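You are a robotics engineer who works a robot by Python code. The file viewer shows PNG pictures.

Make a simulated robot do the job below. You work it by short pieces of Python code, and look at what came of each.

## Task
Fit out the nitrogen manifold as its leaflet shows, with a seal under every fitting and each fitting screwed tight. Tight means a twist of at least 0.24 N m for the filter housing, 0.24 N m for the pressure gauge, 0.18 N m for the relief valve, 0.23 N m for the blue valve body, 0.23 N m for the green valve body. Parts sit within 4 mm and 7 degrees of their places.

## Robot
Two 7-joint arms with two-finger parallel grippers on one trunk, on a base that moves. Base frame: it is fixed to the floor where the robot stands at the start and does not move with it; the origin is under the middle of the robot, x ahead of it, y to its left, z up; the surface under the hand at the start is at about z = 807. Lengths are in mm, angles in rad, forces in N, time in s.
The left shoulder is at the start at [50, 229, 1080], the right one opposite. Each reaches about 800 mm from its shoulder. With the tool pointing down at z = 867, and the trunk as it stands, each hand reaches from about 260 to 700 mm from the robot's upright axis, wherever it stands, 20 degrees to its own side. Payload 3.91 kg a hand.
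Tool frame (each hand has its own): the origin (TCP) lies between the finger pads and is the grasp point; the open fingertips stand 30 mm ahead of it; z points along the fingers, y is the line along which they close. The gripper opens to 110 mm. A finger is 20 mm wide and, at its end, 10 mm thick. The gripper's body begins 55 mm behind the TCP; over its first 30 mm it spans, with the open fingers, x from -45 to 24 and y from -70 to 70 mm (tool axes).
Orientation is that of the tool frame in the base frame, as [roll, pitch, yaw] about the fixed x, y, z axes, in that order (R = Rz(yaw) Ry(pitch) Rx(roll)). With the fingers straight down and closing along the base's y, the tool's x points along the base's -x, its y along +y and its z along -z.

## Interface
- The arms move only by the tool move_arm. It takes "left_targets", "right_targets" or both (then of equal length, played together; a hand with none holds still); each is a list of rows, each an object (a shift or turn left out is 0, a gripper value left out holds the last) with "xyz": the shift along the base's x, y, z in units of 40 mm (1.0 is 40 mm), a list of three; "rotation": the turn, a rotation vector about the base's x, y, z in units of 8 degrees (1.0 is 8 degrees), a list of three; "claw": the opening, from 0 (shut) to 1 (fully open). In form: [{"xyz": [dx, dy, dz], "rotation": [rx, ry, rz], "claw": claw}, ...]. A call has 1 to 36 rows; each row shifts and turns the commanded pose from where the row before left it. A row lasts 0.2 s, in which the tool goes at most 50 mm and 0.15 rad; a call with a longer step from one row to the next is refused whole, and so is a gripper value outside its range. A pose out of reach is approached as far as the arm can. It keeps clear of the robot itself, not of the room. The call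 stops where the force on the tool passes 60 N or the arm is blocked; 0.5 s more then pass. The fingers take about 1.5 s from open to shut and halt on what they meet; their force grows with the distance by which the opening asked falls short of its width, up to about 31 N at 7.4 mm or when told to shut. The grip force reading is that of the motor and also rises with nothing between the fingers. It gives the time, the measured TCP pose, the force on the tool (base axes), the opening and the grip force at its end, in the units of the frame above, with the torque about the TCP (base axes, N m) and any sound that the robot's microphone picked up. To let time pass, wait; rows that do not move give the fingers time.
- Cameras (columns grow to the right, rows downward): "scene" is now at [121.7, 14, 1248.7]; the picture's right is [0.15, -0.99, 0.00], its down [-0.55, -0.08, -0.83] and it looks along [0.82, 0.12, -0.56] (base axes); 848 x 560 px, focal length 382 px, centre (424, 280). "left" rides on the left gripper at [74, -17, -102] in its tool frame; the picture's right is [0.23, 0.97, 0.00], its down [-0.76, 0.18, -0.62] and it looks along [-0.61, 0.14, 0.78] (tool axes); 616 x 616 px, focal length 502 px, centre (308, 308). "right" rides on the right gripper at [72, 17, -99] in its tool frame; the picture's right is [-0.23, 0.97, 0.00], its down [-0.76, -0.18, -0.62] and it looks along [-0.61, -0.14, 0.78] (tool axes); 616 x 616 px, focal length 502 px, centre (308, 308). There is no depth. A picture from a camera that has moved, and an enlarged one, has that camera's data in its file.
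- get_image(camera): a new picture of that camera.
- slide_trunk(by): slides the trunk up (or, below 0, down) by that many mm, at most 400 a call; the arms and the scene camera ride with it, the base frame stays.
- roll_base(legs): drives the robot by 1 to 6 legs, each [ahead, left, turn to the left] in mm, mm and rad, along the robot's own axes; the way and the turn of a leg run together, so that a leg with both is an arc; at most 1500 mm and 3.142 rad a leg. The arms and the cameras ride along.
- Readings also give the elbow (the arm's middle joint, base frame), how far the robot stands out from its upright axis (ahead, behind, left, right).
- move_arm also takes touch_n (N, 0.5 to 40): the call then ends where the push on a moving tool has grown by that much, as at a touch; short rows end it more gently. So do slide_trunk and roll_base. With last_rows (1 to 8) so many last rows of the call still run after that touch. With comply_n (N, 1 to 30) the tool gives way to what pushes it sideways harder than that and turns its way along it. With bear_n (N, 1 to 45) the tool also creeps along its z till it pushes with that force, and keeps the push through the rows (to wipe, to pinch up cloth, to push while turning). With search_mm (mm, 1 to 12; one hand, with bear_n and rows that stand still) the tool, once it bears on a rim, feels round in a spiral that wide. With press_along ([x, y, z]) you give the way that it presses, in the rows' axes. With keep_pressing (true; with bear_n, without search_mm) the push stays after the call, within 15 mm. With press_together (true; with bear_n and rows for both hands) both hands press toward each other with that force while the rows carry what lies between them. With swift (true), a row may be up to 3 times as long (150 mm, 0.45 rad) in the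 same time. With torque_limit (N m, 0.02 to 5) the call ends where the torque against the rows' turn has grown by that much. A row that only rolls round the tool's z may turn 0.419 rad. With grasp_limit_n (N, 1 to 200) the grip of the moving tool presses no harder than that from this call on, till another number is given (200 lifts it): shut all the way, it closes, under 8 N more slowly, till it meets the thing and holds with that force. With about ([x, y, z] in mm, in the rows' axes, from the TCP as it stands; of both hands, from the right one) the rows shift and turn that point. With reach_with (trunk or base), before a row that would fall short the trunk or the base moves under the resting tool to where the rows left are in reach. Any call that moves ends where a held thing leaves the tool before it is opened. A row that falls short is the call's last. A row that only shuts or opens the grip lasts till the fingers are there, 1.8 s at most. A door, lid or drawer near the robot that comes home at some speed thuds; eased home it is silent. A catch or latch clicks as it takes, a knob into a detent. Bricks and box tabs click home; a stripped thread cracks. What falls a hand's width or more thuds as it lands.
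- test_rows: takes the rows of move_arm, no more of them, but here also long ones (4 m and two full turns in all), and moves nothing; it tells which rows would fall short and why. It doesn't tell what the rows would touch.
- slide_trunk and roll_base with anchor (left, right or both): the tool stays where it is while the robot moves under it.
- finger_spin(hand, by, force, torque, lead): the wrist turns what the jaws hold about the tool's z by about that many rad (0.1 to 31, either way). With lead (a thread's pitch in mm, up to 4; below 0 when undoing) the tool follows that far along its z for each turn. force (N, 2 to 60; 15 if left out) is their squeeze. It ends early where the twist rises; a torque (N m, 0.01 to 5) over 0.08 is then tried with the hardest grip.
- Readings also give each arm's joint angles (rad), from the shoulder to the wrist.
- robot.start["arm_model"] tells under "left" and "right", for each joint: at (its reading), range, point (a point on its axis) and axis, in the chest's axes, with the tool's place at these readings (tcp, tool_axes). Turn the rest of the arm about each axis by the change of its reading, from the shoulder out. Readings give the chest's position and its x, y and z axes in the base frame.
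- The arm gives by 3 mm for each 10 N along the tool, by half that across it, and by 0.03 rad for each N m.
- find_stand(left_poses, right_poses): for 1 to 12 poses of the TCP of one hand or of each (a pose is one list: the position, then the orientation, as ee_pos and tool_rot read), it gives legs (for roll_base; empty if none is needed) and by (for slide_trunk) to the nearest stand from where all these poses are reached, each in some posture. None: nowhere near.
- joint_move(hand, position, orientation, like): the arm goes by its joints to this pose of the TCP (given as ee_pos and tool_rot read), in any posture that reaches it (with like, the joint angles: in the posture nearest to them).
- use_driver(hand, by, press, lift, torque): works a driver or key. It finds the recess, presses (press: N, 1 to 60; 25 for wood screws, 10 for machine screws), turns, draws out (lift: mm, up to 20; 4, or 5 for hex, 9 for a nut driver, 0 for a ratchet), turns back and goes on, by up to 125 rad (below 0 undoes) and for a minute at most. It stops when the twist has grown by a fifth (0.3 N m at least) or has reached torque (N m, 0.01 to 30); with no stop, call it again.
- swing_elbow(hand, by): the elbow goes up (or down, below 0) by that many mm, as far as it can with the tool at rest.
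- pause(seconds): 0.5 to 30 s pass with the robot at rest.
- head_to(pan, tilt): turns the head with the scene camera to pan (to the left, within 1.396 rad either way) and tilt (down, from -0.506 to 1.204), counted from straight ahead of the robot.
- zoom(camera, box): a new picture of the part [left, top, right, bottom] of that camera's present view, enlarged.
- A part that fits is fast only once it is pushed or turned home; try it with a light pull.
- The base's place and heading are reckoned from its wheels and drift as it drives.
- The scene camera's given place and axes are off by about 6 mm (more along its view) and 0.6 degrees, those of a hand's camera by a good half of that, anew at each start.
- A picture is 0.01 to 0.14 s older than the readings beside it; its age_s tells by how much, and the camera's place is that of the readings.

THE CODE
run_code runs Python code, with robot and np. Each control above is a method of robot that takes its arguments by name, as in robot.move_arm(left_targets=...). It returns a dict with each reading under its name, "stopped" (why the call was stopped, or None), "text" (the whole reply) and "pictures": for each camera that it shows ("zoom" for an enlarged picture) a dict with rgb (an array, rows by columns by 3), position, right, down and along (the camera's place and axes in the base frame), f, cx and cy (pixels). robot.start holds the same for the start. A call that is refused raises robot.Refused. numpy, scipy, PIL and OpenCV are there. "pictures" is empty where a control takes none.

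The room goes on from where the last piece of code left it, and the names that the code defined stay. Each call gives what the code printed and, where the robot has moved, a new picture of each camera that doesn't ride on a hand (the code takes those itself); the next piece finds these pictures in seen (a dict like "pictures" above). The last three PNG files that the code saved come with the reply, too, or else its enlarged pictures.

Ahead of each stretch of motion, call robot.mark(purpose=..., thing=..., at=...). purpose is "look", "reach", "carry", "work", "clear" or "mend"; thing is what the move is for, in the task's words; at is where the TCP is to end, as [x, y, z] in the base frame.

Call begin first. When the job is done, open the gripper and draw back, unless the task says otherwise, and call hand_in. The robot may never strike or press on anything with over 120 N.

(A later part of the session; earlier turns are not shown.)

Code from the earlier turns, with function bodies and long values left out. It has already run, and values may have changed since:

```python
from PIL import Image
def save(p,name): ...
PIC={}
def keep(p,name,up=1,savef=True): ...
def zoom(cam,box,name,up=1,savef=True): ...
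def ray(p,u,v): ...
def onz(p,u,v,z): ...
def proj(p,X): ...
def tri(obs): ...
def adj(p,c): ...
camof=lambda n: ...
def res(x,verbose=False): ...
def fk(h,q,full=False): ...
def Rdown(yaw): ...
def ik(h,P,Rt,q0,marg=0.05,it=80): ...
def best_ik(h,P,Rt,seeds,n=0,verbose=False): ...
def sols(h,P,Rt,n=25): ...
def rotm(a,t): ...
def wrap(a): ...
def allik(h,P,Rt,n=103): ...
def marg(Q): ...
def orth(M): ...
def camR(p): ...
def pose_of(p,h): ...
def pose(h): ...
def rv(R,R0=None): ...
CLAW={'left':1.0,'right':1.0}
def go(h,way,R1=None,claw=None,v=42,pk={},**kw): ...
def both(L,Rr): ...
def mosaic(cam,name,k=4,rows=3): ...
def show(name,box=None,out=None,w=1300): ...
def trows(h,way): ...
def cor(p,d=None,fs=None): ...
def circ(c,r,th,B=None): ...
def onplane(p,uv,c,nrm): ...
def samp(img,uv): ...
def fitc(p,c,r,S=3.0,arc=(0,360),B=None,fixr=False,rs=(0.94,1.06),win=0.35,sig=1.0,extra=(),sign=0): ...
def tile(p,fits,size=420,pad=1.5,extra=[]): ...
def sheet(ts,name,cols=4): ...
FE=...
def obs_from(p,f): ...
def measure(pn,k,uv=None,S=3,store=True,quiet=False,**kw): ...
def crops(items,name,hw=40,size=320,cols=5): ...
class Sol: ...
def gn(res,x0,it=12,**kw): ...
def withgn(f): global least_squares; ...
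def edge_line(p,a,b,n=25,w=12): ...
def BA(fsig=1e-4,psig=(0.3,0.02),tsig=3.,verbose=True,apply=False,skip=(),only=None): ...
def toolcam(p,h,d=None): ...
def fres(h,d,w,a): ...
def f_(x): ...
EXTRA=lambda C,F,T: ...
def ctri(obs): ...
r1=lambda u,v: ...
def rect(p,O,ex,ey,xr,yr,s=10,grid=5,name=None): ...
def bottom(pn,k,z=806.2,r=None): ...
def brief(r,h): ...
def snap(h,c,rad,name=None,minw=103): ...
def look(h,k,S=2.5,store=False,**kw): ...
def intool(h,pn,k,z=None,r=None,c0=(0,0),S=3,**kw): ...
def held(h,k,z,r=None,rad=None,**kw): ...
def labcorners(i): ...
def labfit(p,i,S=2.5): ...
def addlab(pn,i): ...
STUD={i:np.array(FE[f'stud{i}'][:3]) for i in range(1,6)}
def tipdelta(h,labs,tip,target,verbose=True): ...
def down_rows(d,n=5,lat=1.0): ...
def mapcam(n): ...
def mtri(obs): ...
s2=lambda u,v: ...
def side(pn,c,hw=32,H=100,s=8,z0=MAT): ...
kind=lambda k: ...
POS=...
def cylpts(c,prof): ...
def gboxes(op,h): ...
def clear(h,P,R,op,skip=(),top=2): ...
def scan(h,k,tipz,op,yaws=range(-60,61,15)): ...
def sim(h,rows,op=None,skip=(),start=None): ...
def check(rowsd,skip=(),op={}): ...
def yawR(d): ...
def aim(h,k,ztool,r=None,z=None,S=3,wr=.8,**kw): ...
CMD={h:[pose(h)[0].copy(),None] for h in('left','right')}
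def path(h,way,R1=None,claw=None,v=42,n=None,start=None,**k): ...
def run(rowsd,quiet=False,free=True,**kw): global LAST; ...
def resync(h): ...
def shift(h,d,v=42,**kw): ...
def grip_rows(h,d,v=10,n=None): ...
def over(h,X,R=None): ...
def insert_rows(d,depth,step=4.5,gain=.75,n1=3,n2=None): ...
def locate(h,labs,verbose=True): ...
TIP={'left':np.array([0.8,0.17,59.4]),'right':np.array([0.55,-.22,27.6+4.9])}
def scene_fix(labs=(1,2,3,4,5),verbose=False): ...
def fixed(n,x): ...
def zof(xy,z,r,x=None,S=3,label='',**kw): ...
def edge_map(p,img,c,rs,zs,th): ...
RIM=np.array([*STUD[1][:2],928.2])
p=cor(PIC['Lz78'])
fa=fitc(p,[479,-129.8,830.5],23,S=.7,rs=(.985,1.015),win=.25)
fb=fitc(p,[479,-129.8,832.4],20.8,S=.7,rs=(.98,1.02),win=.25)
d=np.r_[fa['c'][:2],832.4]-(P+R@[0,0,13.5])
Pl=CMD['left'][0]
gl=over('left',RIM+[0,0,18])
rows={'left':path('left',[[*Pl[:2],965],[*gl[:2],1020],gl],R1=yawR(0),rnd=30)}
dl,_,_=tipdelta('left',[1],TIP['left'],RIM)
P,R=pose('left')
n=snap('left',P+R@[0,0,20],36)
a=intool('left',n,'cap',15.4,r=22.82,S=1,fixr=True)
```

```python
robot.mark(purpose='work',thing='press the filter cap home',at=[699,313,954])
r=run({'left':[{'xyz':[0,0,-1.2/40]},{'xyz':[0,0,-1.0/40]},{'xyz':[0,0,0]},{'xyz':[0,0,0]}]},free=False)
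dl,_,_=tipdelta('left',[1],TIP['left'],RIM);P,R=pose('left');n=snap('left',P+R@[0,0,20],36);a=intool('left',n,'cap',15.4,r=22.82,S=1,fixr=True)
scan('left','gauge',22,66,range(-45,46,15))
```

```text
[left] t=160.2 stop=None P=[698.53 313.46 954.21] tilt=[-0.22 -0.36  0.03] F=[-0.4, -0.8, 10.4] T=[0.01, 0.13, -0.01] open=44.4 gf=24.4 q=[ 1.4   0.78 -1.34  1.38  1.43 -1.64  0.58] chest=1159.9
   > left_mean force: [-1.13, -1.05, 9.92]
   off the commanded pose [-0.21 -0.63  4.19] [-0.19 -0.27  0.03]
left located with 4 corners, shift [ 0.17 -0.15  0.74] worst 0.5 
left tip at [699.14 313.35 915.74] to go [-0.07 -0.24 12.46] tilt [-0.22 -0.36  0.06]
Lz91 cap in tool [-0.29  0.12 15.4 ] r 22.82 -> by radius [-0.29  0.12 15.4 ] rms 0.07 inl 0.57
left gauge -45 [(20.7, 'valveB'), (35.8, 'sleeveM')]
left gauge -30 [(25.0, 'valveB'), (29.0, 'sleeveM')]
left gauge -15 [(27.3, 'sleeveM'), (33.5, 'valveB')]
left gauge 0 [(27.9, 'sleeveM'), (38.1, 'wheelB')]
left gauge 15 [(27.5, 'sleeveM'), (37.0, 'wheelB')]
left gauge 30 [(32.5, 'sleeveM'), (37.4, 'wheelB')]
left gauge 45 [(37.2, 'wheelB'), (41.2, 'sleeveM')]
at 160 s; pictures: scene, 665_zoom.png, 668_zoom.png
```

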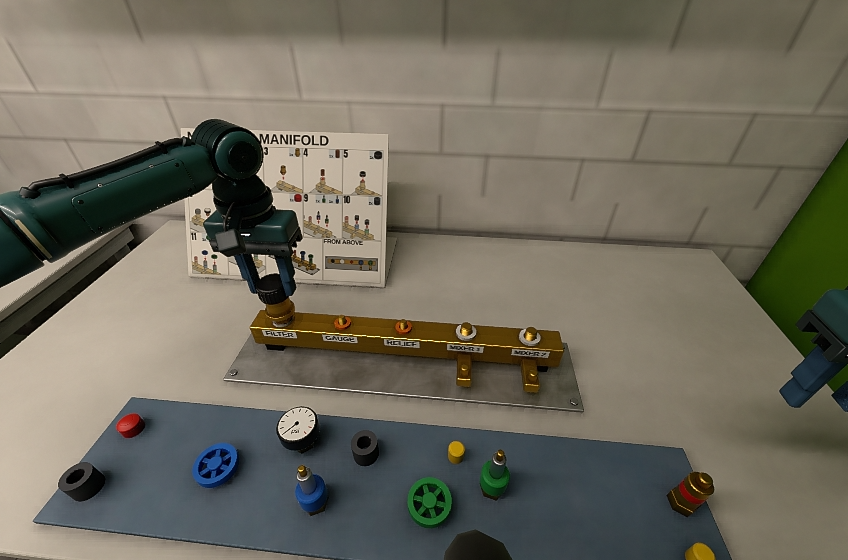

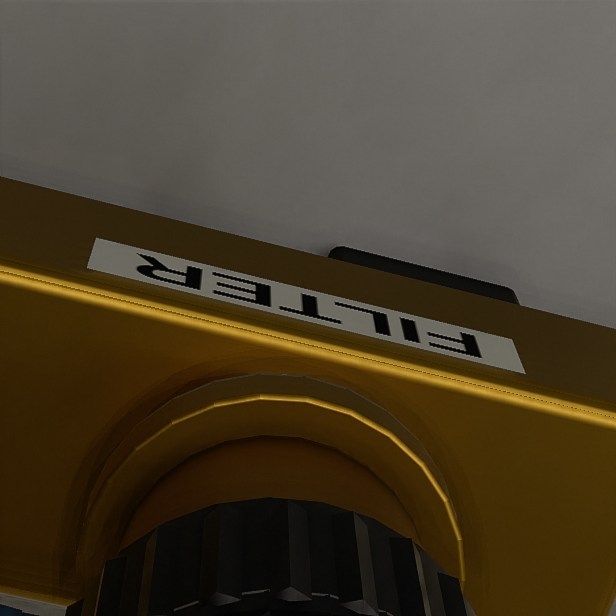

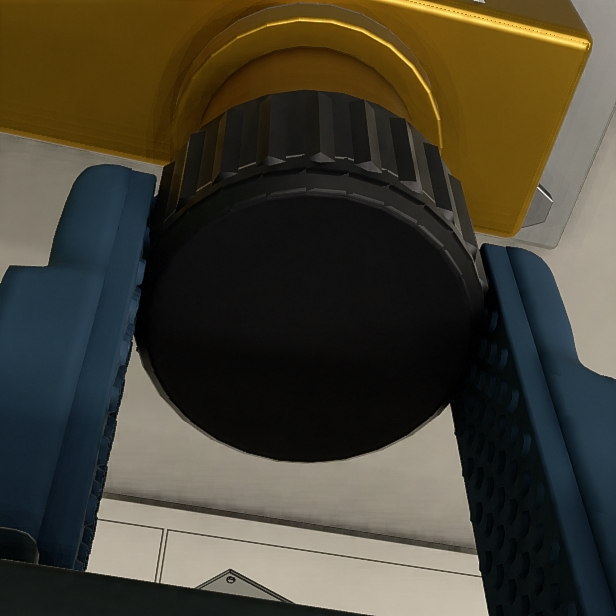

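```python
robot.mark(purpose='clear',thing='filter cap',at=[699,313,955])
r=run({'left':[{'xyz':[0,0,3.5/40]},{'claw':62/110}]},quiet=True)
POS['cap']=np.array([*STUD[1][:2],915.7])
FE['gauge']=[524.7,227.85,855.0,23.2];FE['relief']=[496.25,-254.1,872.3,5.8]
Pl=CMD['left'][0];gl=POS['gauge'][:2];gr=POS['relief'][:2]
rows=both(dict(way=[[*Pl[:2],1005],[*gl,960],[*gl,899]],R1=yawR(0),claw=66,rnd=25),dict(way=[[*gr,960],[*gr,916]],R1=yawR(0),claw=42))
if check(rows):
    robot.mark(purpose='reach',thing='pressure gauge (left hand) and relief valve (right hand)',at=[*map(float,gl),864.5])
    r=run(rows);dl,t1=aim('left','gauge',9.5,wr=0,S=2);dr,t2=aim('right','relief',-13,wr=0,S=2,rs=(.85,1.1));sheet([t1,t2],'a');zoom('left',[150,100,470,420],'b',1.2);zoom('right',[150,100,470,420],'c',1.2)
```

```text
left least clearance (6.3, 'cap', 0)
right least clearance (20.0, 'relief', 9)
every row is in reach
[left] t=163.3 stop=None P=[525.2  226.59 897.63] tilt=[ 0.21 -0.13  0.08] F=[0.4, 1.0, 0.0] T=[-0.01, -0.01, 0.02] open=66.2 gf=0.2 q=[ 1.18  0.94 -1.39  2.13  1.3  -1.58  1.18] chest=1164.0
   off the commanded pose [ 0.52 -1.26 -1.37] [ 0.21 -0.13  0.08]
[right] t=163.3 stop=None P=[ 494.36 -254.34  916.42] tilt=[0.03 0.14 0.  ] F=[-0.4, 0.6, -0.1] T=[0.02, 0.01, 0.03] open=41.4 gf=0.1 q=[ 1.5   1.26 -1.71  2.24 -1.71  1.43 -2.16] chest=1164.0
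   off the commanded pose [-1.88 -0.22  0.42] [0.03 0.14 0.  ]
Lz92 gauge at [524.01 227.55 855.  ] r 22.85 rms 0.02 inl 1.00 to go [ -1.21   0.93 -33.13]
Rz93 relief at [ 495.18 -254.72  872.3 ] r 5.51 rms 0.02 inl 0.72 to go [  0.79  -0.37 -57.12]
at 163 s; pictures: scene, a.png, b.png, c.png
```

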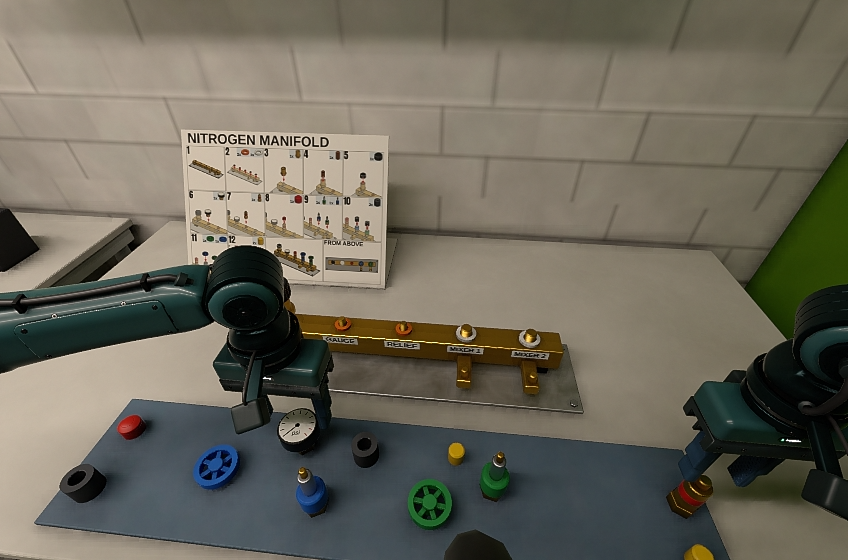

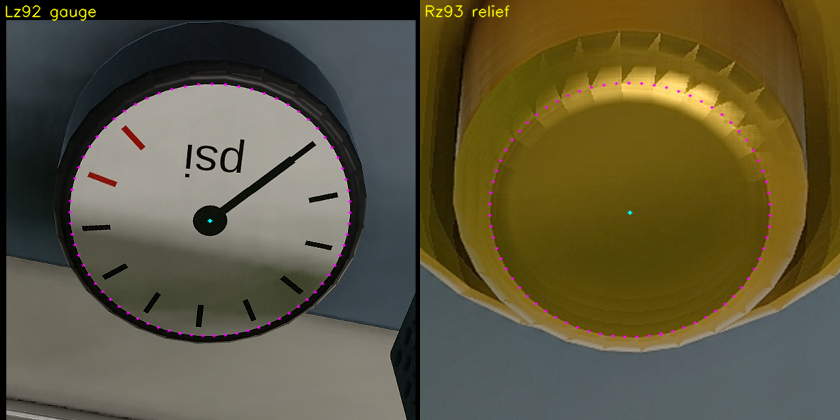

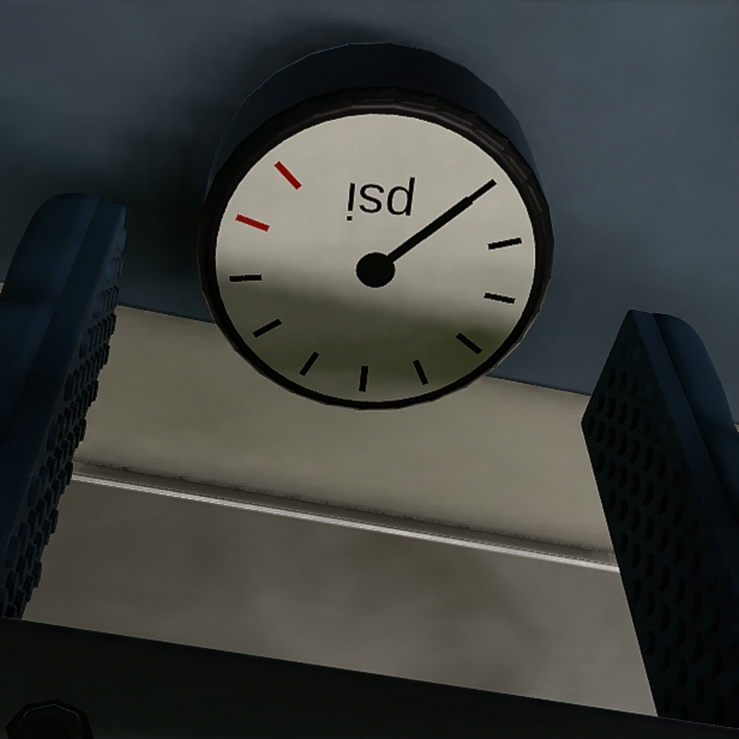

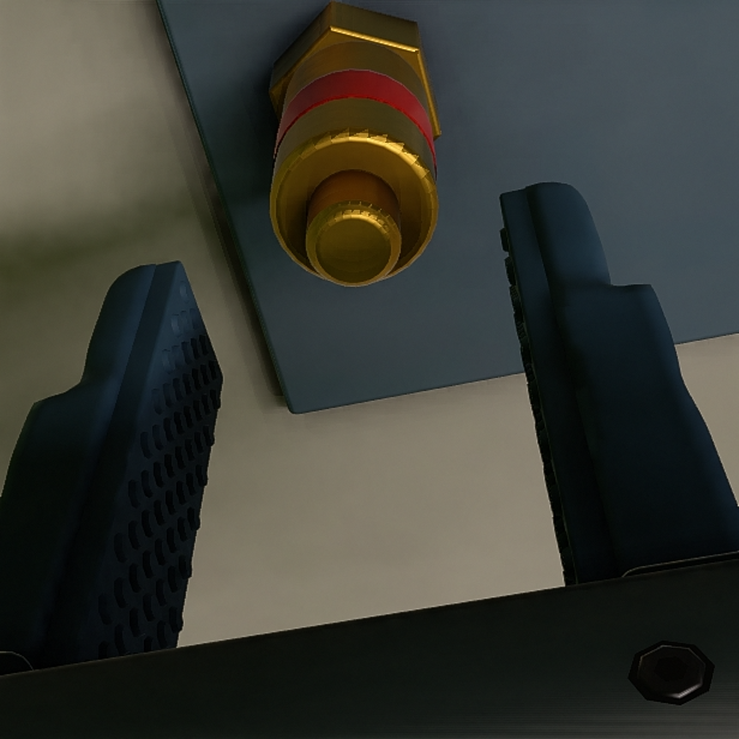

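```python
FE['gauge'][3]=22.85;FE['relief'][3]=5.5
g=np.array([.7,.7,1])
r=run({'left':grip_rows('left',dl*g,n=7),'right':grip_rows('right',dr*g,n=7)},grasp_limit_n=25)
a=held('left','gauge',9.5,S=2,rad=32);b=held('right','relief',-13,S=2,rs=(.9,1.08));P,R=pose('right');n=snap('right',P+R@[0,0,20],34)
c=intool('right',n,'band',-13+66-45,r=13.1,S=2.5,arc=(-50,70),fixr=True)
sheet([a['tile'],b['tile'],c['tile']],'a');Image.fromarray(PIC[n]['rgb']).save('b.png');PIC['rel0']=PIC[n]
```

```text
[left] t=166.2 stop=None P=[525.89 229.38 864.73] tilt=[ 0.29  0.12 -0.03] F=[0.7, 1.2, 3.0] T=[0.08, -0.06, 0.01] open=50.7 gf=23.1 q=[ 1.14  0.93 -1.45  2.1   1.24 -1.51  1.17] chest=1162.9
   > left_mean force: [-0.28, 0.3, 0.9]
   off the commanded pose [ 1.95  1.13 -0.87] [ 0.26  0.14 -0.04]
[right] t=166.2 stop=None P=[ 496.24 -253.15  860.88] tilt=[-0.04  0.02 -0.06] F=[0.4, 0.3, 0.4] T=[-0.03, -0.01, 0.02] open=25.3 gf=23.7 q=[ 1.41  1.22 -1.8   2.18 -1.84  1.29 -2.15] chest=1162.9
   > right_mean force: [0.14, 0.0, 0.09]
   off the commanded pose [-0.18  1.27  1.92] [-0.05  0.   -0.06]
Lz94 gauge in tool [0.14 0.04 9.5 ] r 22.83 -> by radius [0.09 0.06 9.58] rms 0.04 inl 1.00
Rz95 relief in tool [  0.9   -0.05 -13.  ] r 5.44 -> by radius [  0.11  -0.25 -11.99] rms 0.01 inl 0.92
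Rz96 band in tool [2.62 0.53 8.  ] r 13.10 -> by radius [2.62 0.53 8.  ] rms 0.07 inl 0.75
at 166 s; pictures: scene, a.png, b.png
```

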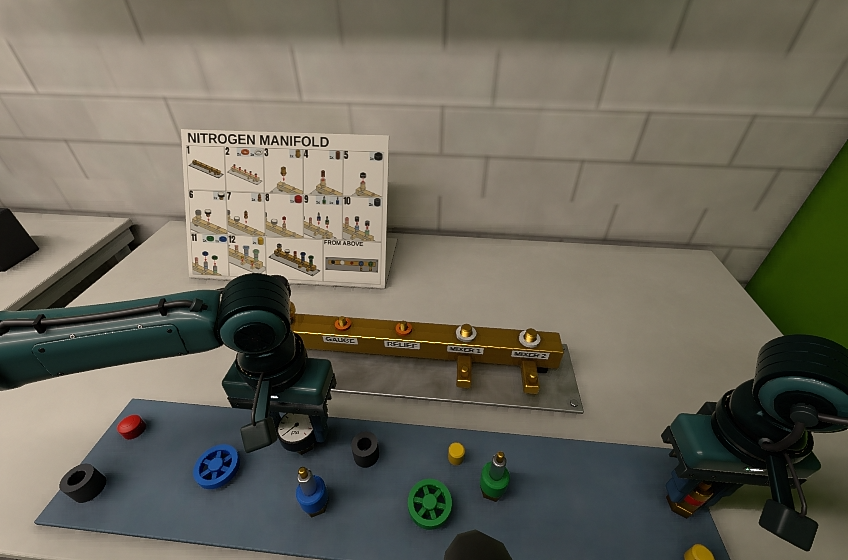

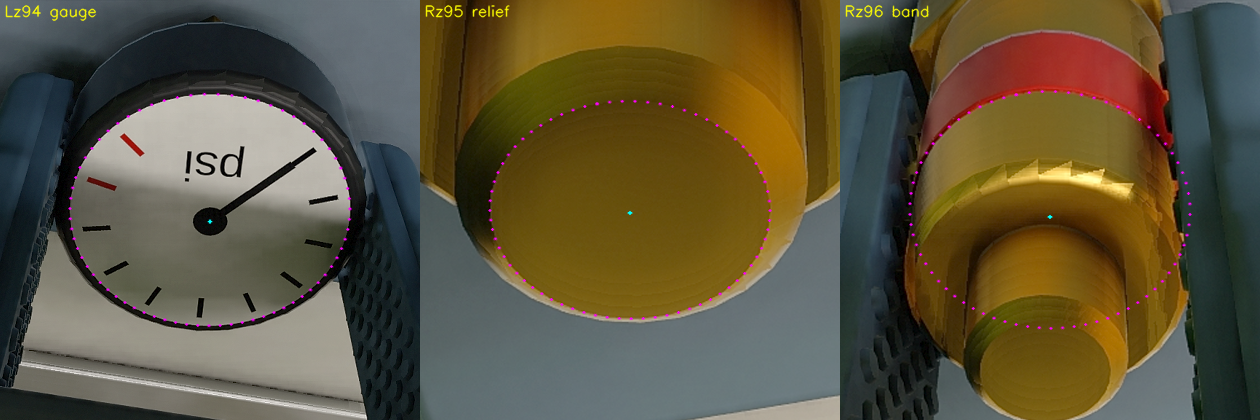

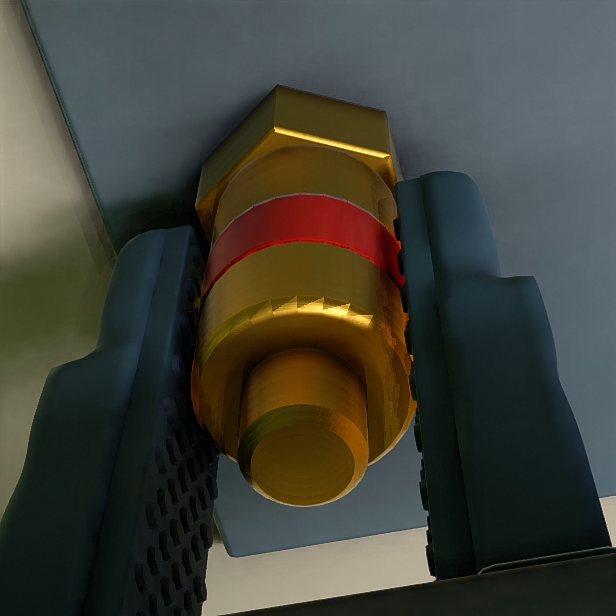

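```python
TIP={'left':np.array([0.1,.12,58.1]),'right':np.array([.15,-.22,54.0])}
Pl,Pr=CMD['left'][0],CMD['right'][0];gl=over('left',STUD[2]+[0,0,16])
rows=both(dict(way=[[*Pl[:2],965],[*gl[:2],988],gl],R1=yawR(0),rnd=30),dict(way=[[*Pr[:2],965],[650,-130,985]],R1=yawR(0),rnd=40))
if check(rows,skip=('gauge','relief'),op={'left':52,'right':26}):
    robot.mark(purpose='carry',thing='pressure gauge onto the GAUGE stud',at=[699,213,928])
    r=run(rows)
    a=held('left','gauge',9.6,S=1,rad=32);b=held('right','relief',-12,S=1);sheet([a['tile'],b['tile']],'a')
    dl,_,_=tipdelta('left',[2],TIP['left'],STUD[2]);zoom('scene',[290,250,385,345],'b',1.2)
```

```text
left least clearance (35.6, 'cap', 9)
right least clearance (38.8, 'yellowR', 0)
every row is in reach
[left] t=168.7 stop=None P=[699.94 213.29 950.74] tilt=[0.2  0.24 0.1 ] F=[1.1, 0.0, -0.6] T=[0.01, 0.0, -0.02] open=50.7 gf=22.4 q=[ 1.42  0.58 -1.37  1.38  1.42 -1.66  0.78] chest=1157.2
   off the commanded pose [ 0.77  0.22 -1.97] [0.2  0.24 0.1 ]
[right] t=168.7 stop=None P=[ 650.55 -129.97  984.12] tilt=[0.08 0.04 0.08] F=[-0.1, -0.5, -1.9] T=[0.01, -0.01, -0.04] open=25.3 gf=24.0 q=[ 1.66  0.62 -1.64  1.6  -1.5   1.55 -2.18] chest=1157.2
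   off the commanded pose [ 0.55  0.03 -0.88] [0.08 0.04 0.08]
Lz97 gauge in tool [0.07 0.05 9.6 ] r 22.86 -> by radius [0.09 0.05 9.57] rms 0.04 inl 1.00
Rz98 relief in tool [  0.11  -0.24 -12.  ] r 5.50 -> by radius [  0.14  -0.23 -12.04] rms 0.02 inl 0.89
left located with 4 corners, shift [-1.05 -0.33  0.68] worst 0.7 
left tip at [698.53 213.26 893.32] to go [  0.54  -0.07 -14.7 ] tilt [0.21 0.25 0.07]
at 169 s; pictures: scene, a.png, b.png
```

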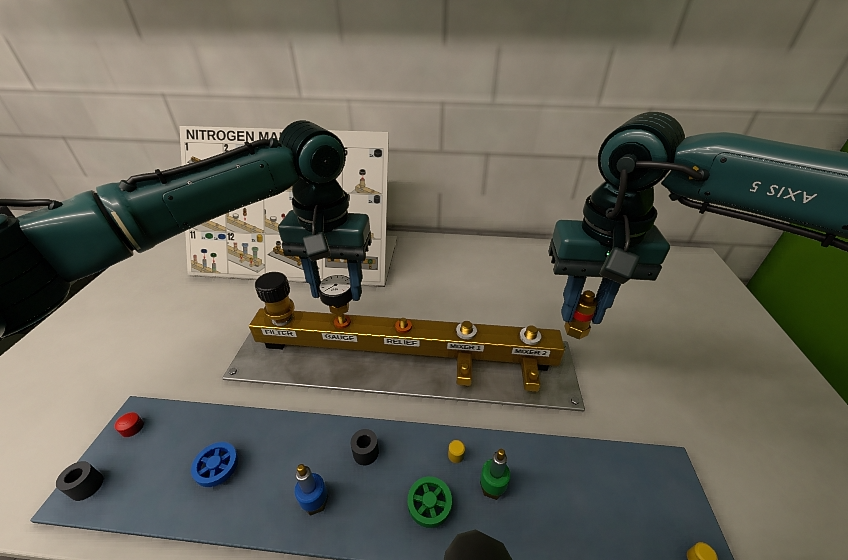

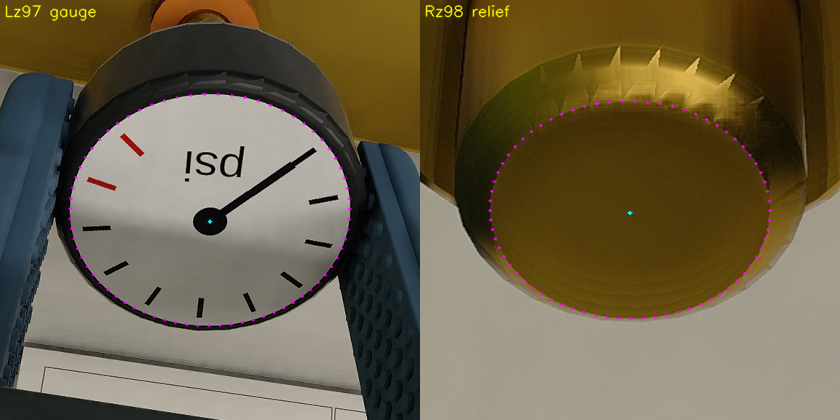

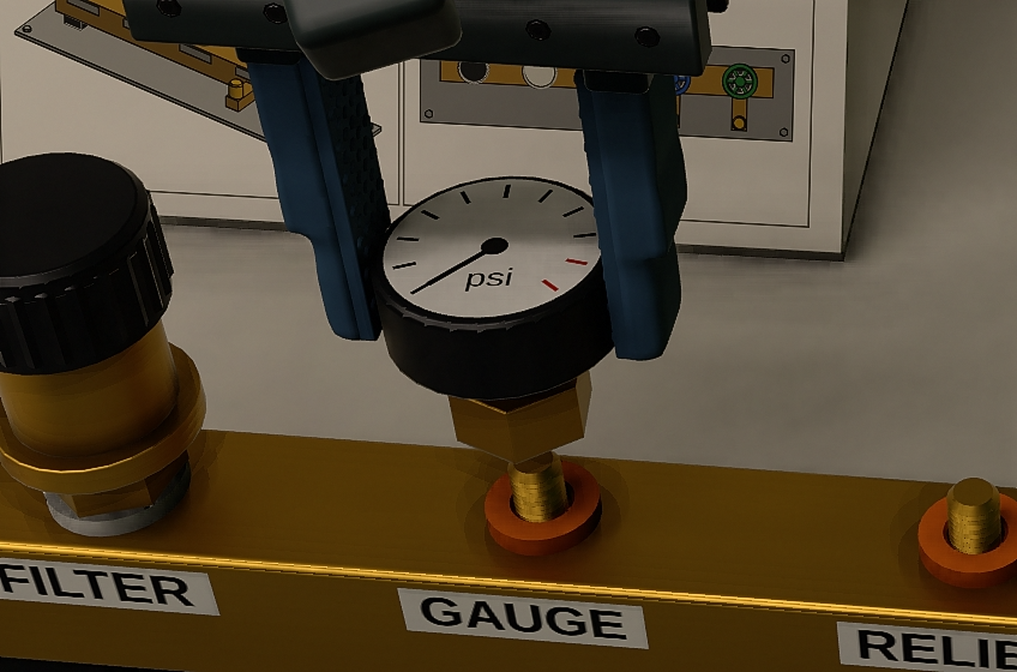

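```python
r=run({'left':insert_rows(dl,11.5,step=1.6,gain=.8)},touch_n=6)
dl,_,_=tipdelta('left',[2],TIP['left'],STUD[2]);a=held('left','gauge',9.6,S=1,rad=32)
zoom('scene',[300,270,375,345],'b',1.2);
```

```text
[left] t=171.4 stop=None P=[699.11 213.56 928.75] tilt=[-0.11  0.09  0.11] F=[-0.1, 0.4, 2.5] T=[0.07, 0.03, -0.01] open=50.4 gf=22.8 q=[ 1.37  0.58 -1.38  1.37  1.4  -1.62  0.78] chest=1157.3
   off the commanded pose [-0.65  0.5   2.64] [-0.14  0.05  0.1 ]
left located with 4 corners, shift [-0.47 -0.39 -0.5 ] worst 1.7 
left tip at [698.39 213.18 870.13] to go [0.68 0.01 8.49] tilt [-0.12  0.1   0.15]
Lz101 gauge in tool [ 0.17 -0.01  9.6 ] r 22.89 -> by radius [ 0.31 -0.05  9.39] rms 0.04 inl 1.00
at 171 s; pictures: scene, b.png
```

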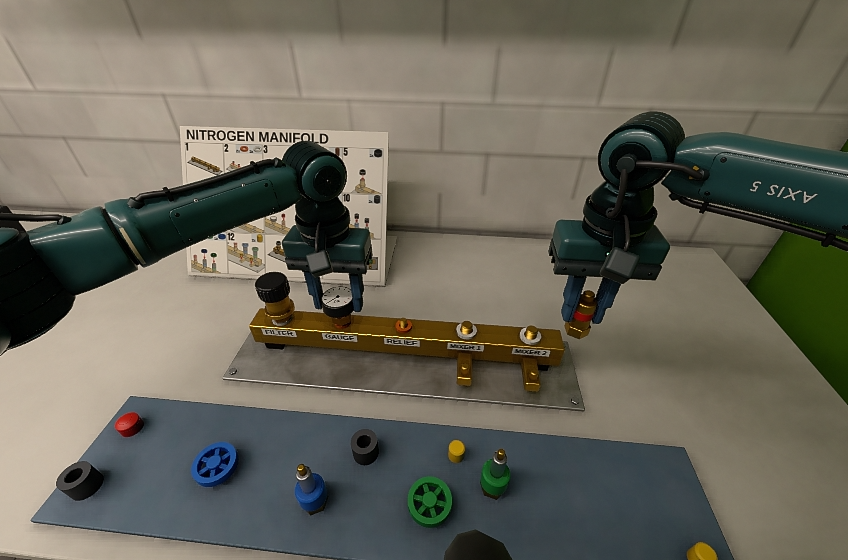

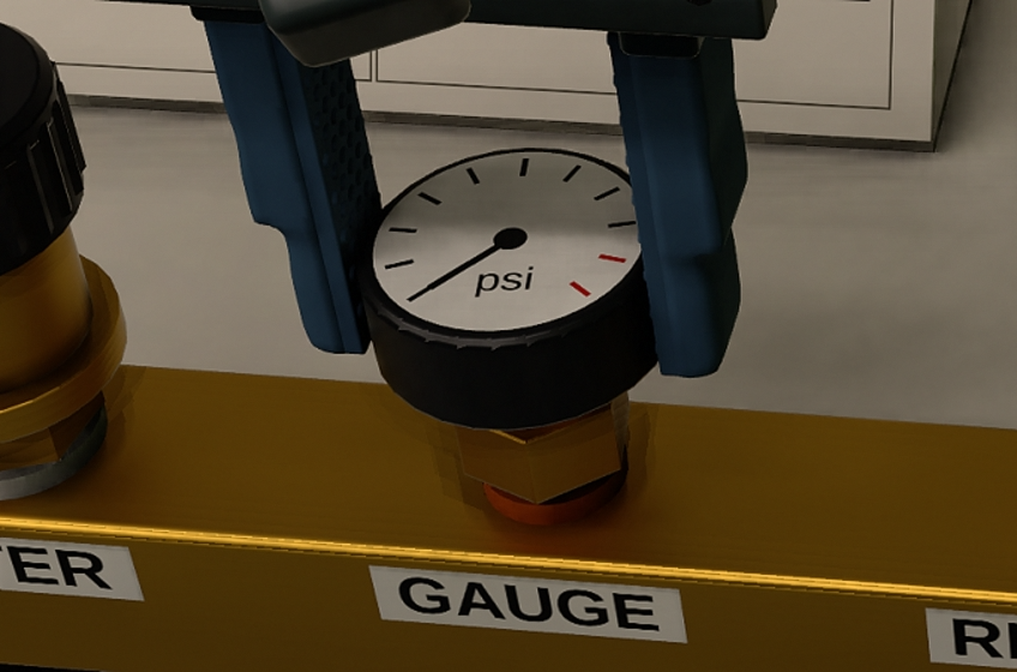

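```python
robot.mark(purpose='work',thing='screw the pressure gauge tight',at=[699,213,924])
r=robot.finger_spin(hand='left',by=26,force=18,torque=0.33,lead=1.5);LAST=r;brief(r,'left')
a=held('left','gauge',9.6,S=3,rad=32);z,t=zof(STUD[2],914.8,22.85,label='gauge face');print('foot',z-48.5);sheet([a['tile'],t],'a');zoom('scene',[300,270,375,345],'b',1.2);
```

```text
[left] t=242.4 stop=the twist at the wrist rose to the torque asked for P=[698.91 213.69 922.68] tilt=[ -0.3    0.71 -25.99] F=[0.2, 0.1, -0.4] T=[-0.01, -0.01, 0.01] open=65.3 gf=0.1 q=[ 0.99  0.37 -0.7   1.36  0.86 -1.98  0.14] chest=1157.2
   > left_mean force: [0.07, 0.03, -0.02]
   > fingers rolled: 19.076
   > strokes: 9
   > stopped: the twist at the wrist rose to the torque asked for
Lz102 gauge in tool [-1.14  0.21  9.6 ] r 23.20 -> by radius [ 0.05 -0.09  7.85] rms 0.08 inl 0.99
gauge face z 913.37 sideways [-0.03  0.07] r 23.00 inl 0.75
foot 864.8726183290391
at 242 s; pictures: scene, a.png, b.png
```

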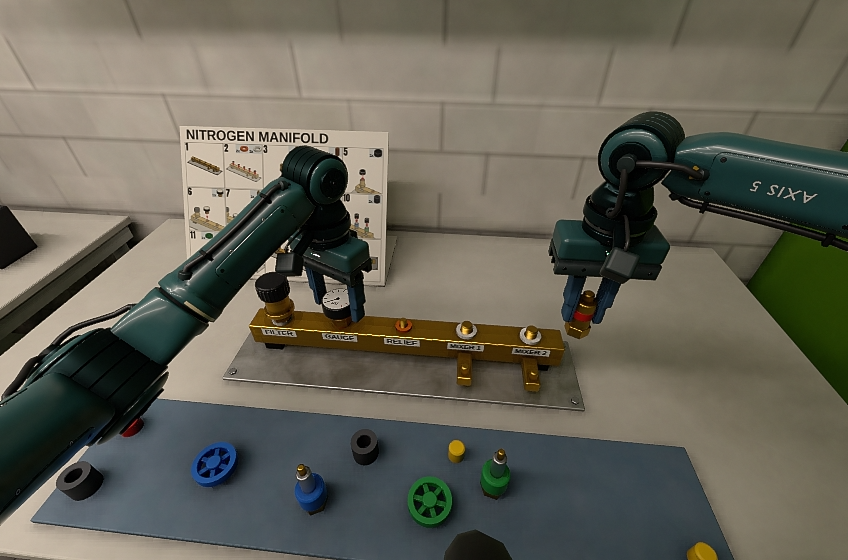

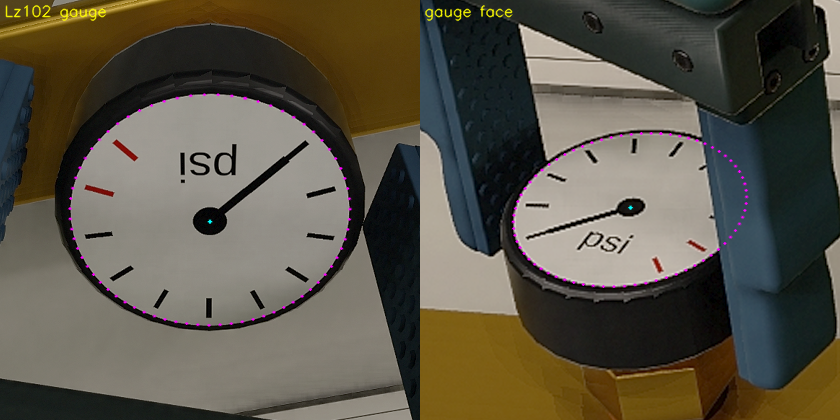

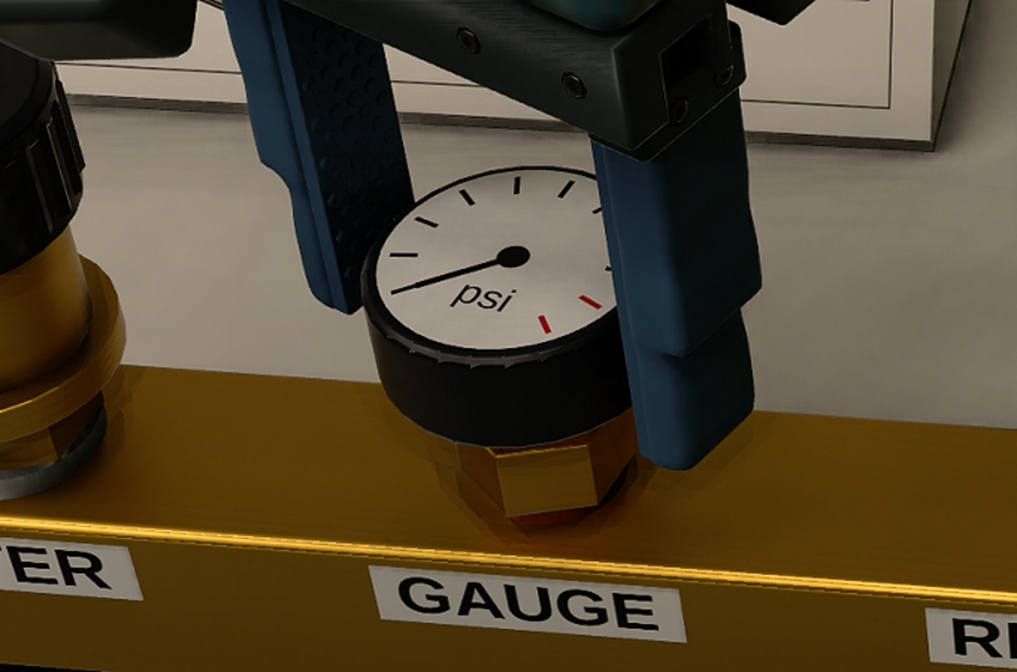

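```python
resync('left');CLAW['left']=LAST['left_opening']/110;POS['gauge']=np.array([*STUD[2][:2],865.5])
FE['redcap']=[517.6,470.8,826.5,13.9]
Pl,Pr=CMD['left'][0],CMD['right'][0];gl=POS['redcap'][:2];gr=over('right',STUD[3]+[0,0,16])
rows=both(dict(way=[[*Pl[:2],995],[600,350,995],[*gl,940],[*gl,876]],R1=yawR(0),claw=42,rfrac=(.15,.8),cfrac=(.3,.8),rnd=30),dict(way=[[*gr[:2],985],gr],R1=yawR(0),rnd=25))
def gap(rows):
    a,b=CMD['left'][0].copy(),CMD['right'][0].copy();m=1e9
    for l,r_ in zip(rows['left'],rows['right']):
        a=a+np.array(l.get('xyz',[0,0,0]))*40;b=b+np.array(r_.get('xyz',[0,0,0]))*40;m=min(m,np.linalg.norm((a-b)[:2]))
    return m
print('hands no closer than',gap(rows))
if gap(rows)>200 and check(rows,skip=('relief',),op={'right':26}):
    robot.mark(purpose='carry',thing='relief valve onto the RELIEF stud; left hand reaches for the red cap',at=[699,113,924])
    r=run(rows)
    b=held('right','relief',-12,S=1);dr,_,_=tipdelta('right',[3],TIP['right'],STUD[3])
    dl,t1=aim('left','redcap',18,wr=0,S=2);sheet([t1,b['tile']],'a');zoom('left',[150,100,470,420],'b',1.2)
```

```text
hands no closer than 312.0509080865259
left least clearance (6.5, 'gauge', 0)
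right least clearance (49.6, 'orangeR', 12)
every row is in reach
[left] t=245.6 stop=None P=[518.87 471.94 875.55] tilt=[ 0.15  0.22 -0.25] F=[-0.5, -0.4, 0.3] T=[-0.03, -0.03, -0.01] open=41.7 gf=0.1 q=[ 0.88  1.5  -1.14  1.9   1.44 -1.34  0.4 ] chest=1156.8
   off the commanded pose [ 1.46  1.38 -0.45] [ 0.15  0.22 -0.25]
[right] t=245.6 stop=None P=[700.36 113.81 947.85] tilt=[0.05 0.03 0.02] F=[0.1, 0.0, -1.3] T=[-0.03, -0.01, -0.01] open=25.3 gf=23.4 q=[ 1.56 -0.23 -1.65  0.69 -1.52  1.52 -2.23] chest=1156.8
   off the commanded pose [ 1.15  0.31 -0.76] [0.05 0.03 0.02]
Rz109 relief in tool [  0.1   -0.24 -12.  ] r 5.50 -> by radius [  0.12  -0.23 -12.02] rms 0.02 inl 0.89
right located with 4 corners, shift [0.34 0.55 0.  ] worst 1.3 
right tip at [700.53 114.22 893.85] to go [ -1.47  -0.94 -15.24] tilt [0.04 0.03 0.07]
Lz111 redcap at [518.13 472.93 826.5 ] r 14.15 rms 0.06 inl 0.46 to go [ -0.68   0.95 -31.05]
at 246 s; pictures: scene, a.png, b.png
```

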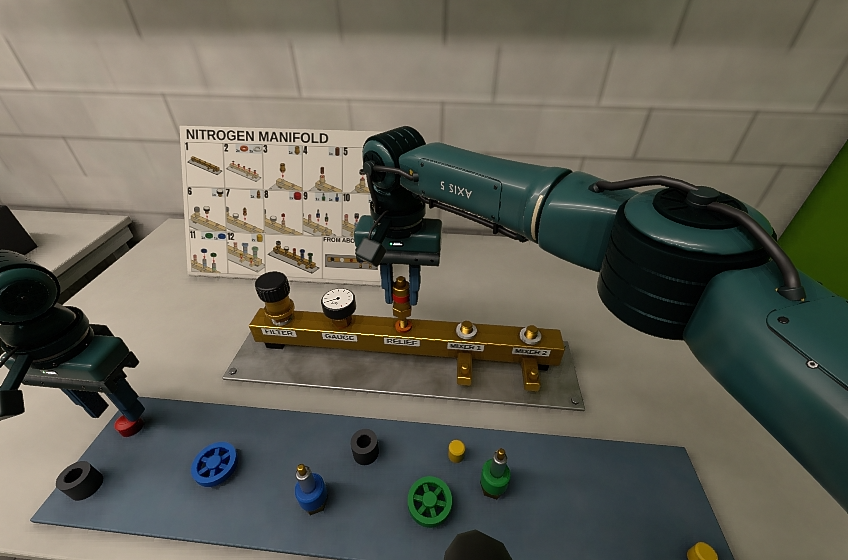

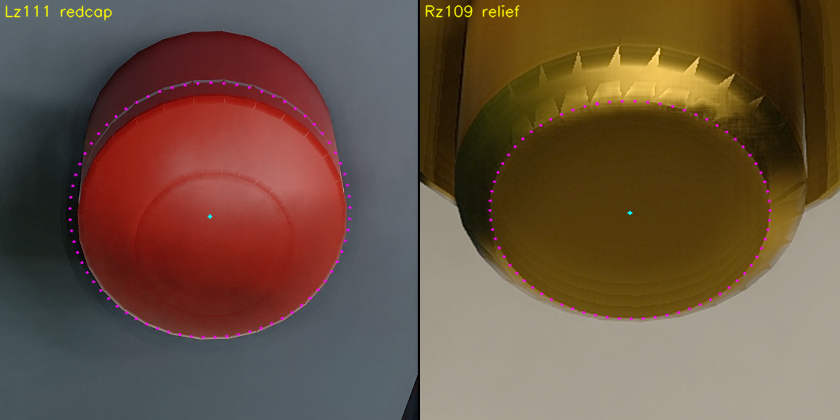

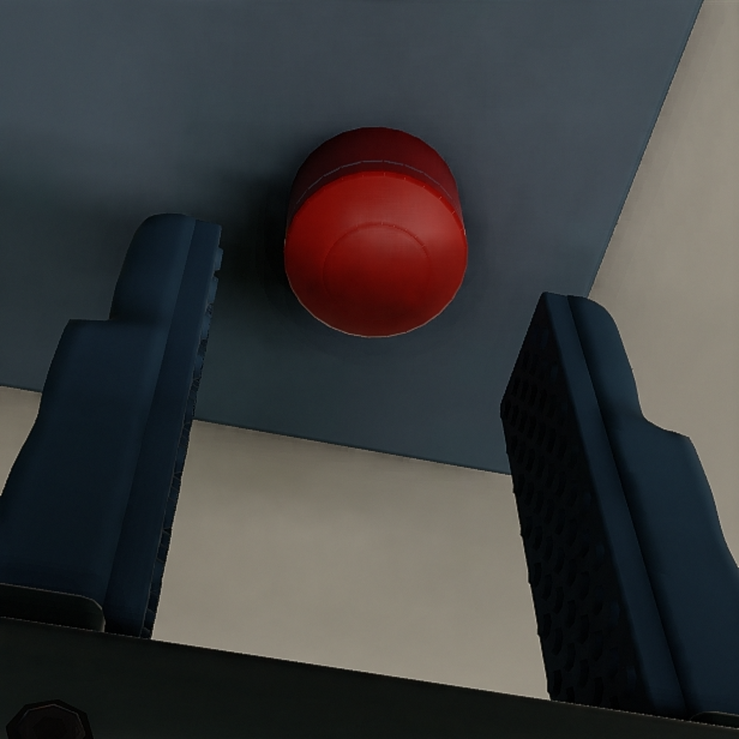

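```python
r=run({'right':insert_rows(dr,11.3,step=1.6,gain=.85)},touch_n=6)
dr,_,_=tipdelta('right',[3],TIP['right'],STUD[3]);b=held('right','relief',-12,S=1)
zoom('scene',[365,270,440,345],'b',1.2);
```

```text
[right] t=248.6 stop=stopped in row 12 (right hand): the force on the tool changed by as much as was asked; the commanded pose now lies on the row's line, as far along as the tool got P=[698.21 113.49 924.95] tilt=[ 0.06  0.11 -0.01] F=[1.2, 2.1, 0.1] T=[0.06, 0.0, -0.01] open=25.3 gf=23.8 q=[ 1.52 -0.22 -1.67  0.7  -1.53  1.48 -2.23] chest=1156.7
   > stopped in row 12 (right hand): the force on the tool changed by as much as was asked; the commanded pose now lies on the row's line, as far along as the tool got
   off the commanded pose [0.02 0.73 3.03] [ 0.05  0.1  -0.01]
right located with 4 corners, shift [1.22 0.02 0.02] worst 0.6 
right tip at [699.23 113.35 870.98] to go [-0.16 -0.07  7.63] tilt [0.06 0.09 0.  ]
Rz113 relief in tool [  0.15  -0.15 -12.  ] r 5.49 -> by radius [  0.08  -0.17 -11.91] rms 0.02 inl 0.88
at 249 s; pictures: scene, b.png
```

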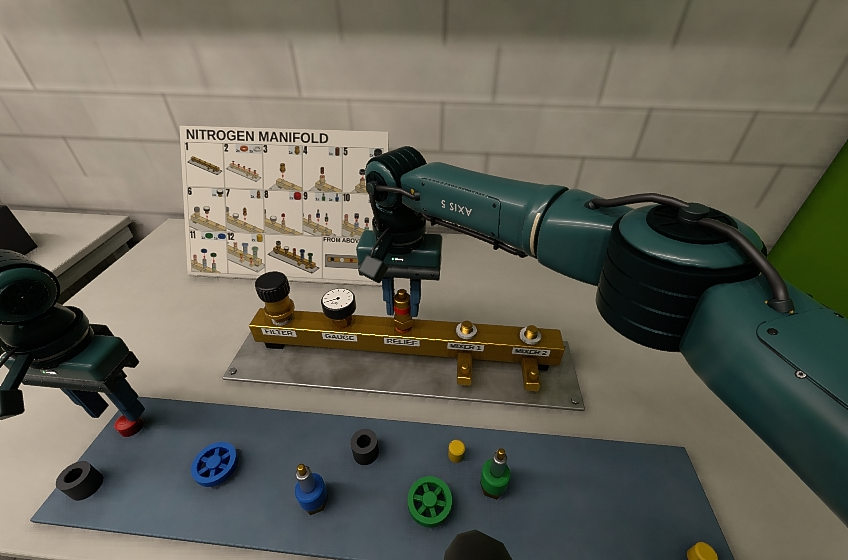

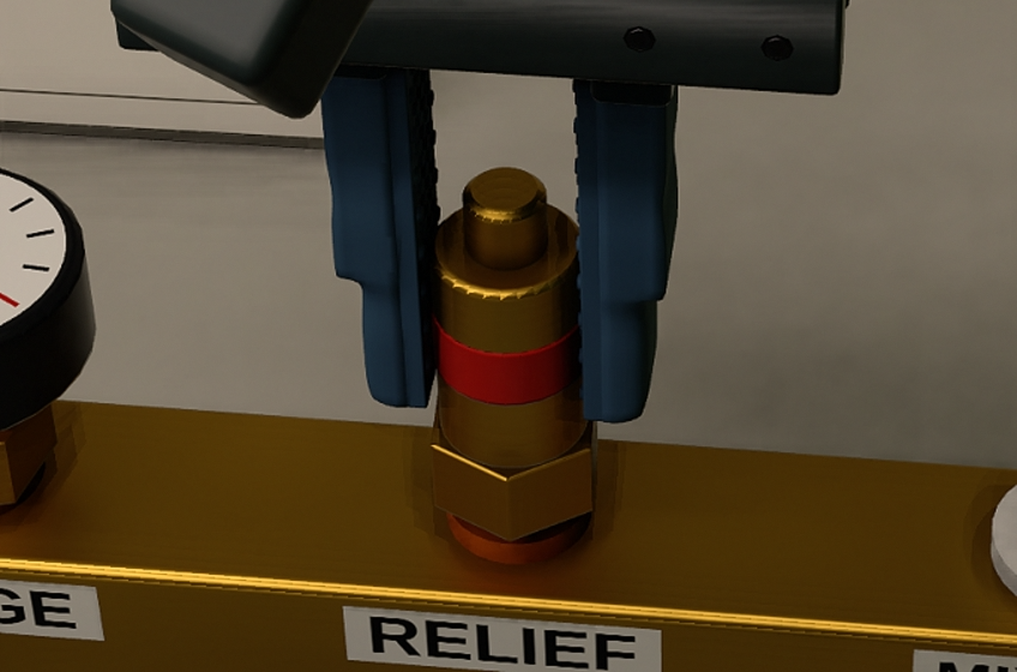

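```python
robot.mark(purpose='work',thing='screw the relief valve tight',at=[699,113,920])
r=robot.finger_spin(hand='right',by=26,force=18,torque=0.26,lead=1.5);LAST=r;brief(r,'right')
b=held('right','relief',-13,S=3,rs=(.95,1.05));z,t=zof(STUD[3],932,5.5,label='relief top',S=2,fixr=True);print('foot',z-66);sheet([b['tile'],t],'a');zoom('scene',[365,270,440,345],'b',1.2);
```

```text
[right] t=312.6 stop=the twist at the wrist rose to the torque asked for P=[697.95 113.37 922.36] tilt=[   0.7     0.26 -133.33] F=[0.7, -0.3, 0.2] T=[-0.01, -0.02, -0.04] open=40.0 gf=0.2 q=[ 1.52 -0.21 -1.67  0.72 -1.53  1.46  0.12] chest=1156.8
   > right_mean force: [-0.04, -0.03, -0.18]
   > fingers rolled: 18.832
   > strokes: 8
   > stopped: the twist at the wrist rose to the torque asked for
Rz114 relief in tool [  0.55  -0.08 -13.  ] r 5.54 -> by radius [  1.06   0.05 -13.65] rms 0.05 inl 0.61
relief top z 932.81 sideways [-0.    0.02] r 5.49 inl 0.77
foot 866.8054763942653
at 313 s; pictures: scene, a.png, b.png
```

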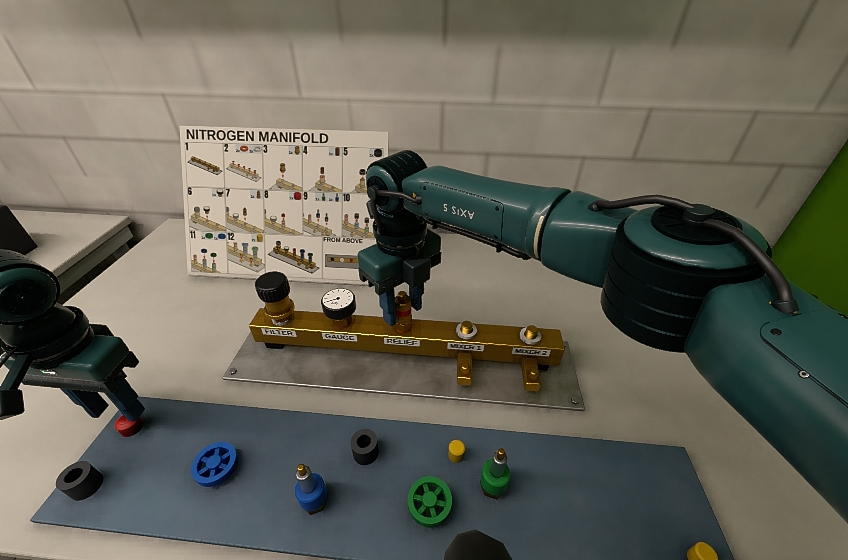

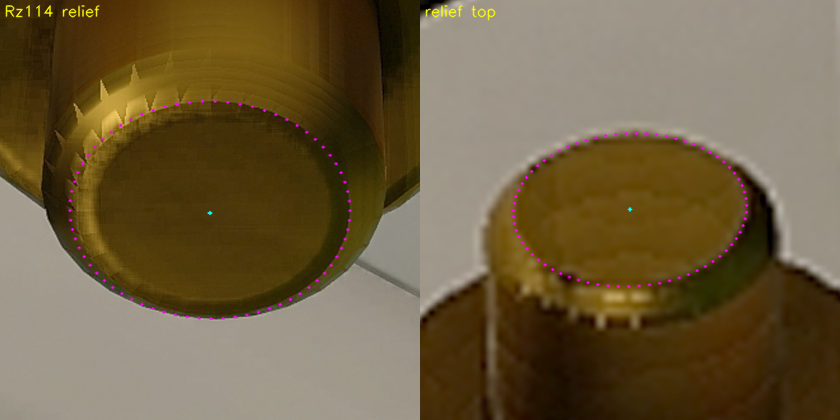

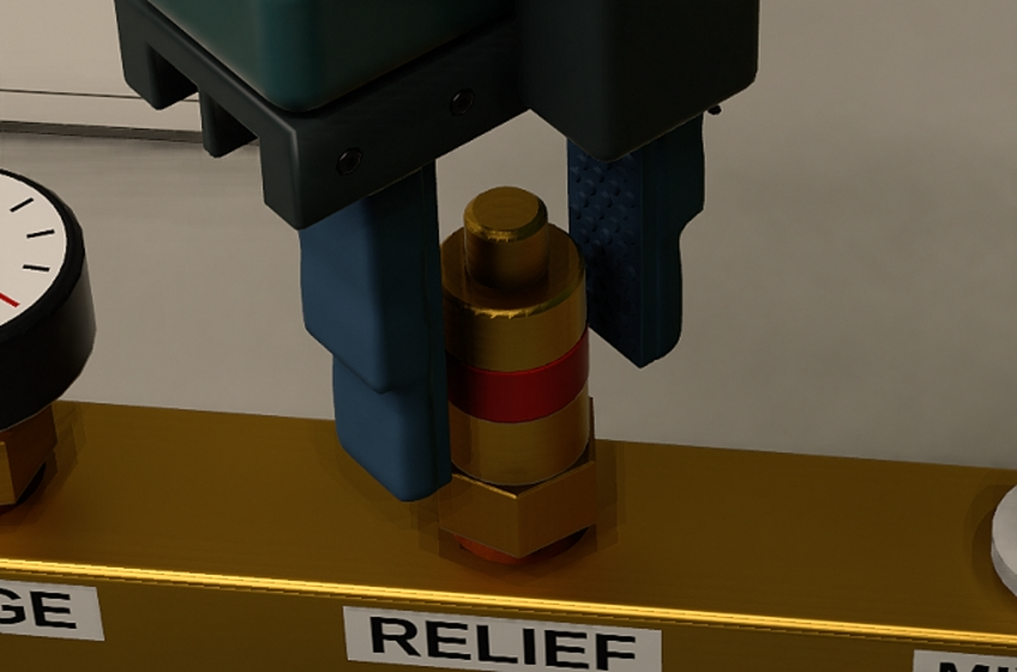

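```python
resync('right');CLAW['right']=LAST['right_opening']/110;POS['relief']=np.array([*STUD[3][:2],866.3])
FE['redcap']=[519.0,473.0,826.5,13.55]
dl,t1=aim('left','redcap',18,wr=0,S=.7,rs=(.97,1.03),win=.25)
FE['valveG']=[491.3,-25.8,846,14.5];FE['valveB']=[453,187.9,846,14.5]
Pr=CMD['right'][0];gr=POS['valveG'][:2]
R_=path('right',[[*Pr[:2],1000],[*gr,975],[*gr,890]],R1=yawR(0),claw=48,rfrac=(.12,.85),cfrac=(.3,.8),rnd=30)
L_=path('left',[CMD['left'][0]+dl*[.7,.8,1]],v=10);L_=[{'xyz':[0,0,0]}]*(len(R_)-len(L_))+L_
rows={'left':L_,'right':R_};print(len(R_))
if check(rows,skip=('redcap',)):
    robot.mark(purpose='reach',thing='red cap (left hand) and green valve body (right hand)',at=[518.5,473,844.5])
    r=run(rows);r=run({'left':[{'claw':0.},{'xyz':[0,0,0]}]},grasp_limit_n=22)
    a=held('left','redcap',18,S=1.5,rs=(.97,1.03),win=.25);sheet([t1,a['tile']],'a');zoom('right',[150,100,470,420],'b',1.5)
```

```text
Lz121 redcap at [518.74 473.25 826.5 ] r 13.68 rms 0.05 inl 0.82 to go [ -0.03   1.36 -31.39]
26
left least clearance (51.9, 'sleeveL', 21)
right least clearance (6.1, 'relief', 0)
every row is in reach
[left] t=318.1 stop=None P=[518.63 472.98 844.98] tilt=[ 0.11  0.19 -0.24] F=[0.1, -0.8, 0.2] T=[0.01, 0.01, -0.01] open=41.7 gf=0.0 q=[ 0.83  1.47 -1.18  1.85  1.4  -1.27  0.39] chest=1157.5
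   off the commanded pose [0.94 1.06 0.46] [ 0.09  0.16 -0.2 ]
[right] t=318.1 stop=None P=[490.89 -24.62 889.43] tilt=[ 0.09 -0.28 -0.3 ] F=[0.1, 0.4, -0.8] T=[0.0, 0.01, 0.02] open=47.1 gf=0.1 q=[ 1.47  0.47 -1.74  2.08 -1.76  1.43 -1.51] chest=1157.5
   off the commanded pose [-0.44  1.2  -0.57] [ 0.09 -0.28 -0.3 ]
[left] t=319.7 stop=None P=[518.52 472.66 844.97] tilt=[ 0.1   0.2  -0.24] F=[0.0, -0.4, -0.1] T=[0.02, 0.02, 0.0] open=27.1 gf=18.1 q=[ 0.83  1.47 -1.18  1.86  1.4  -1.27  0.39] chest=1157.5
   > left_mean force: [-0.1, 0.11, 0.04]
   off the commanded pose [0.64 0.53 0.36] [ 0.07  0.14 -0.18]
Lz122 redcap in tool [-0.29 -0.5  18.  ] r 13.28 -> by radius [-1.91 -0.11 20.57] rms 0.05 inl 0.59
at 320 s; pictures: scene, a.png, b.png
```

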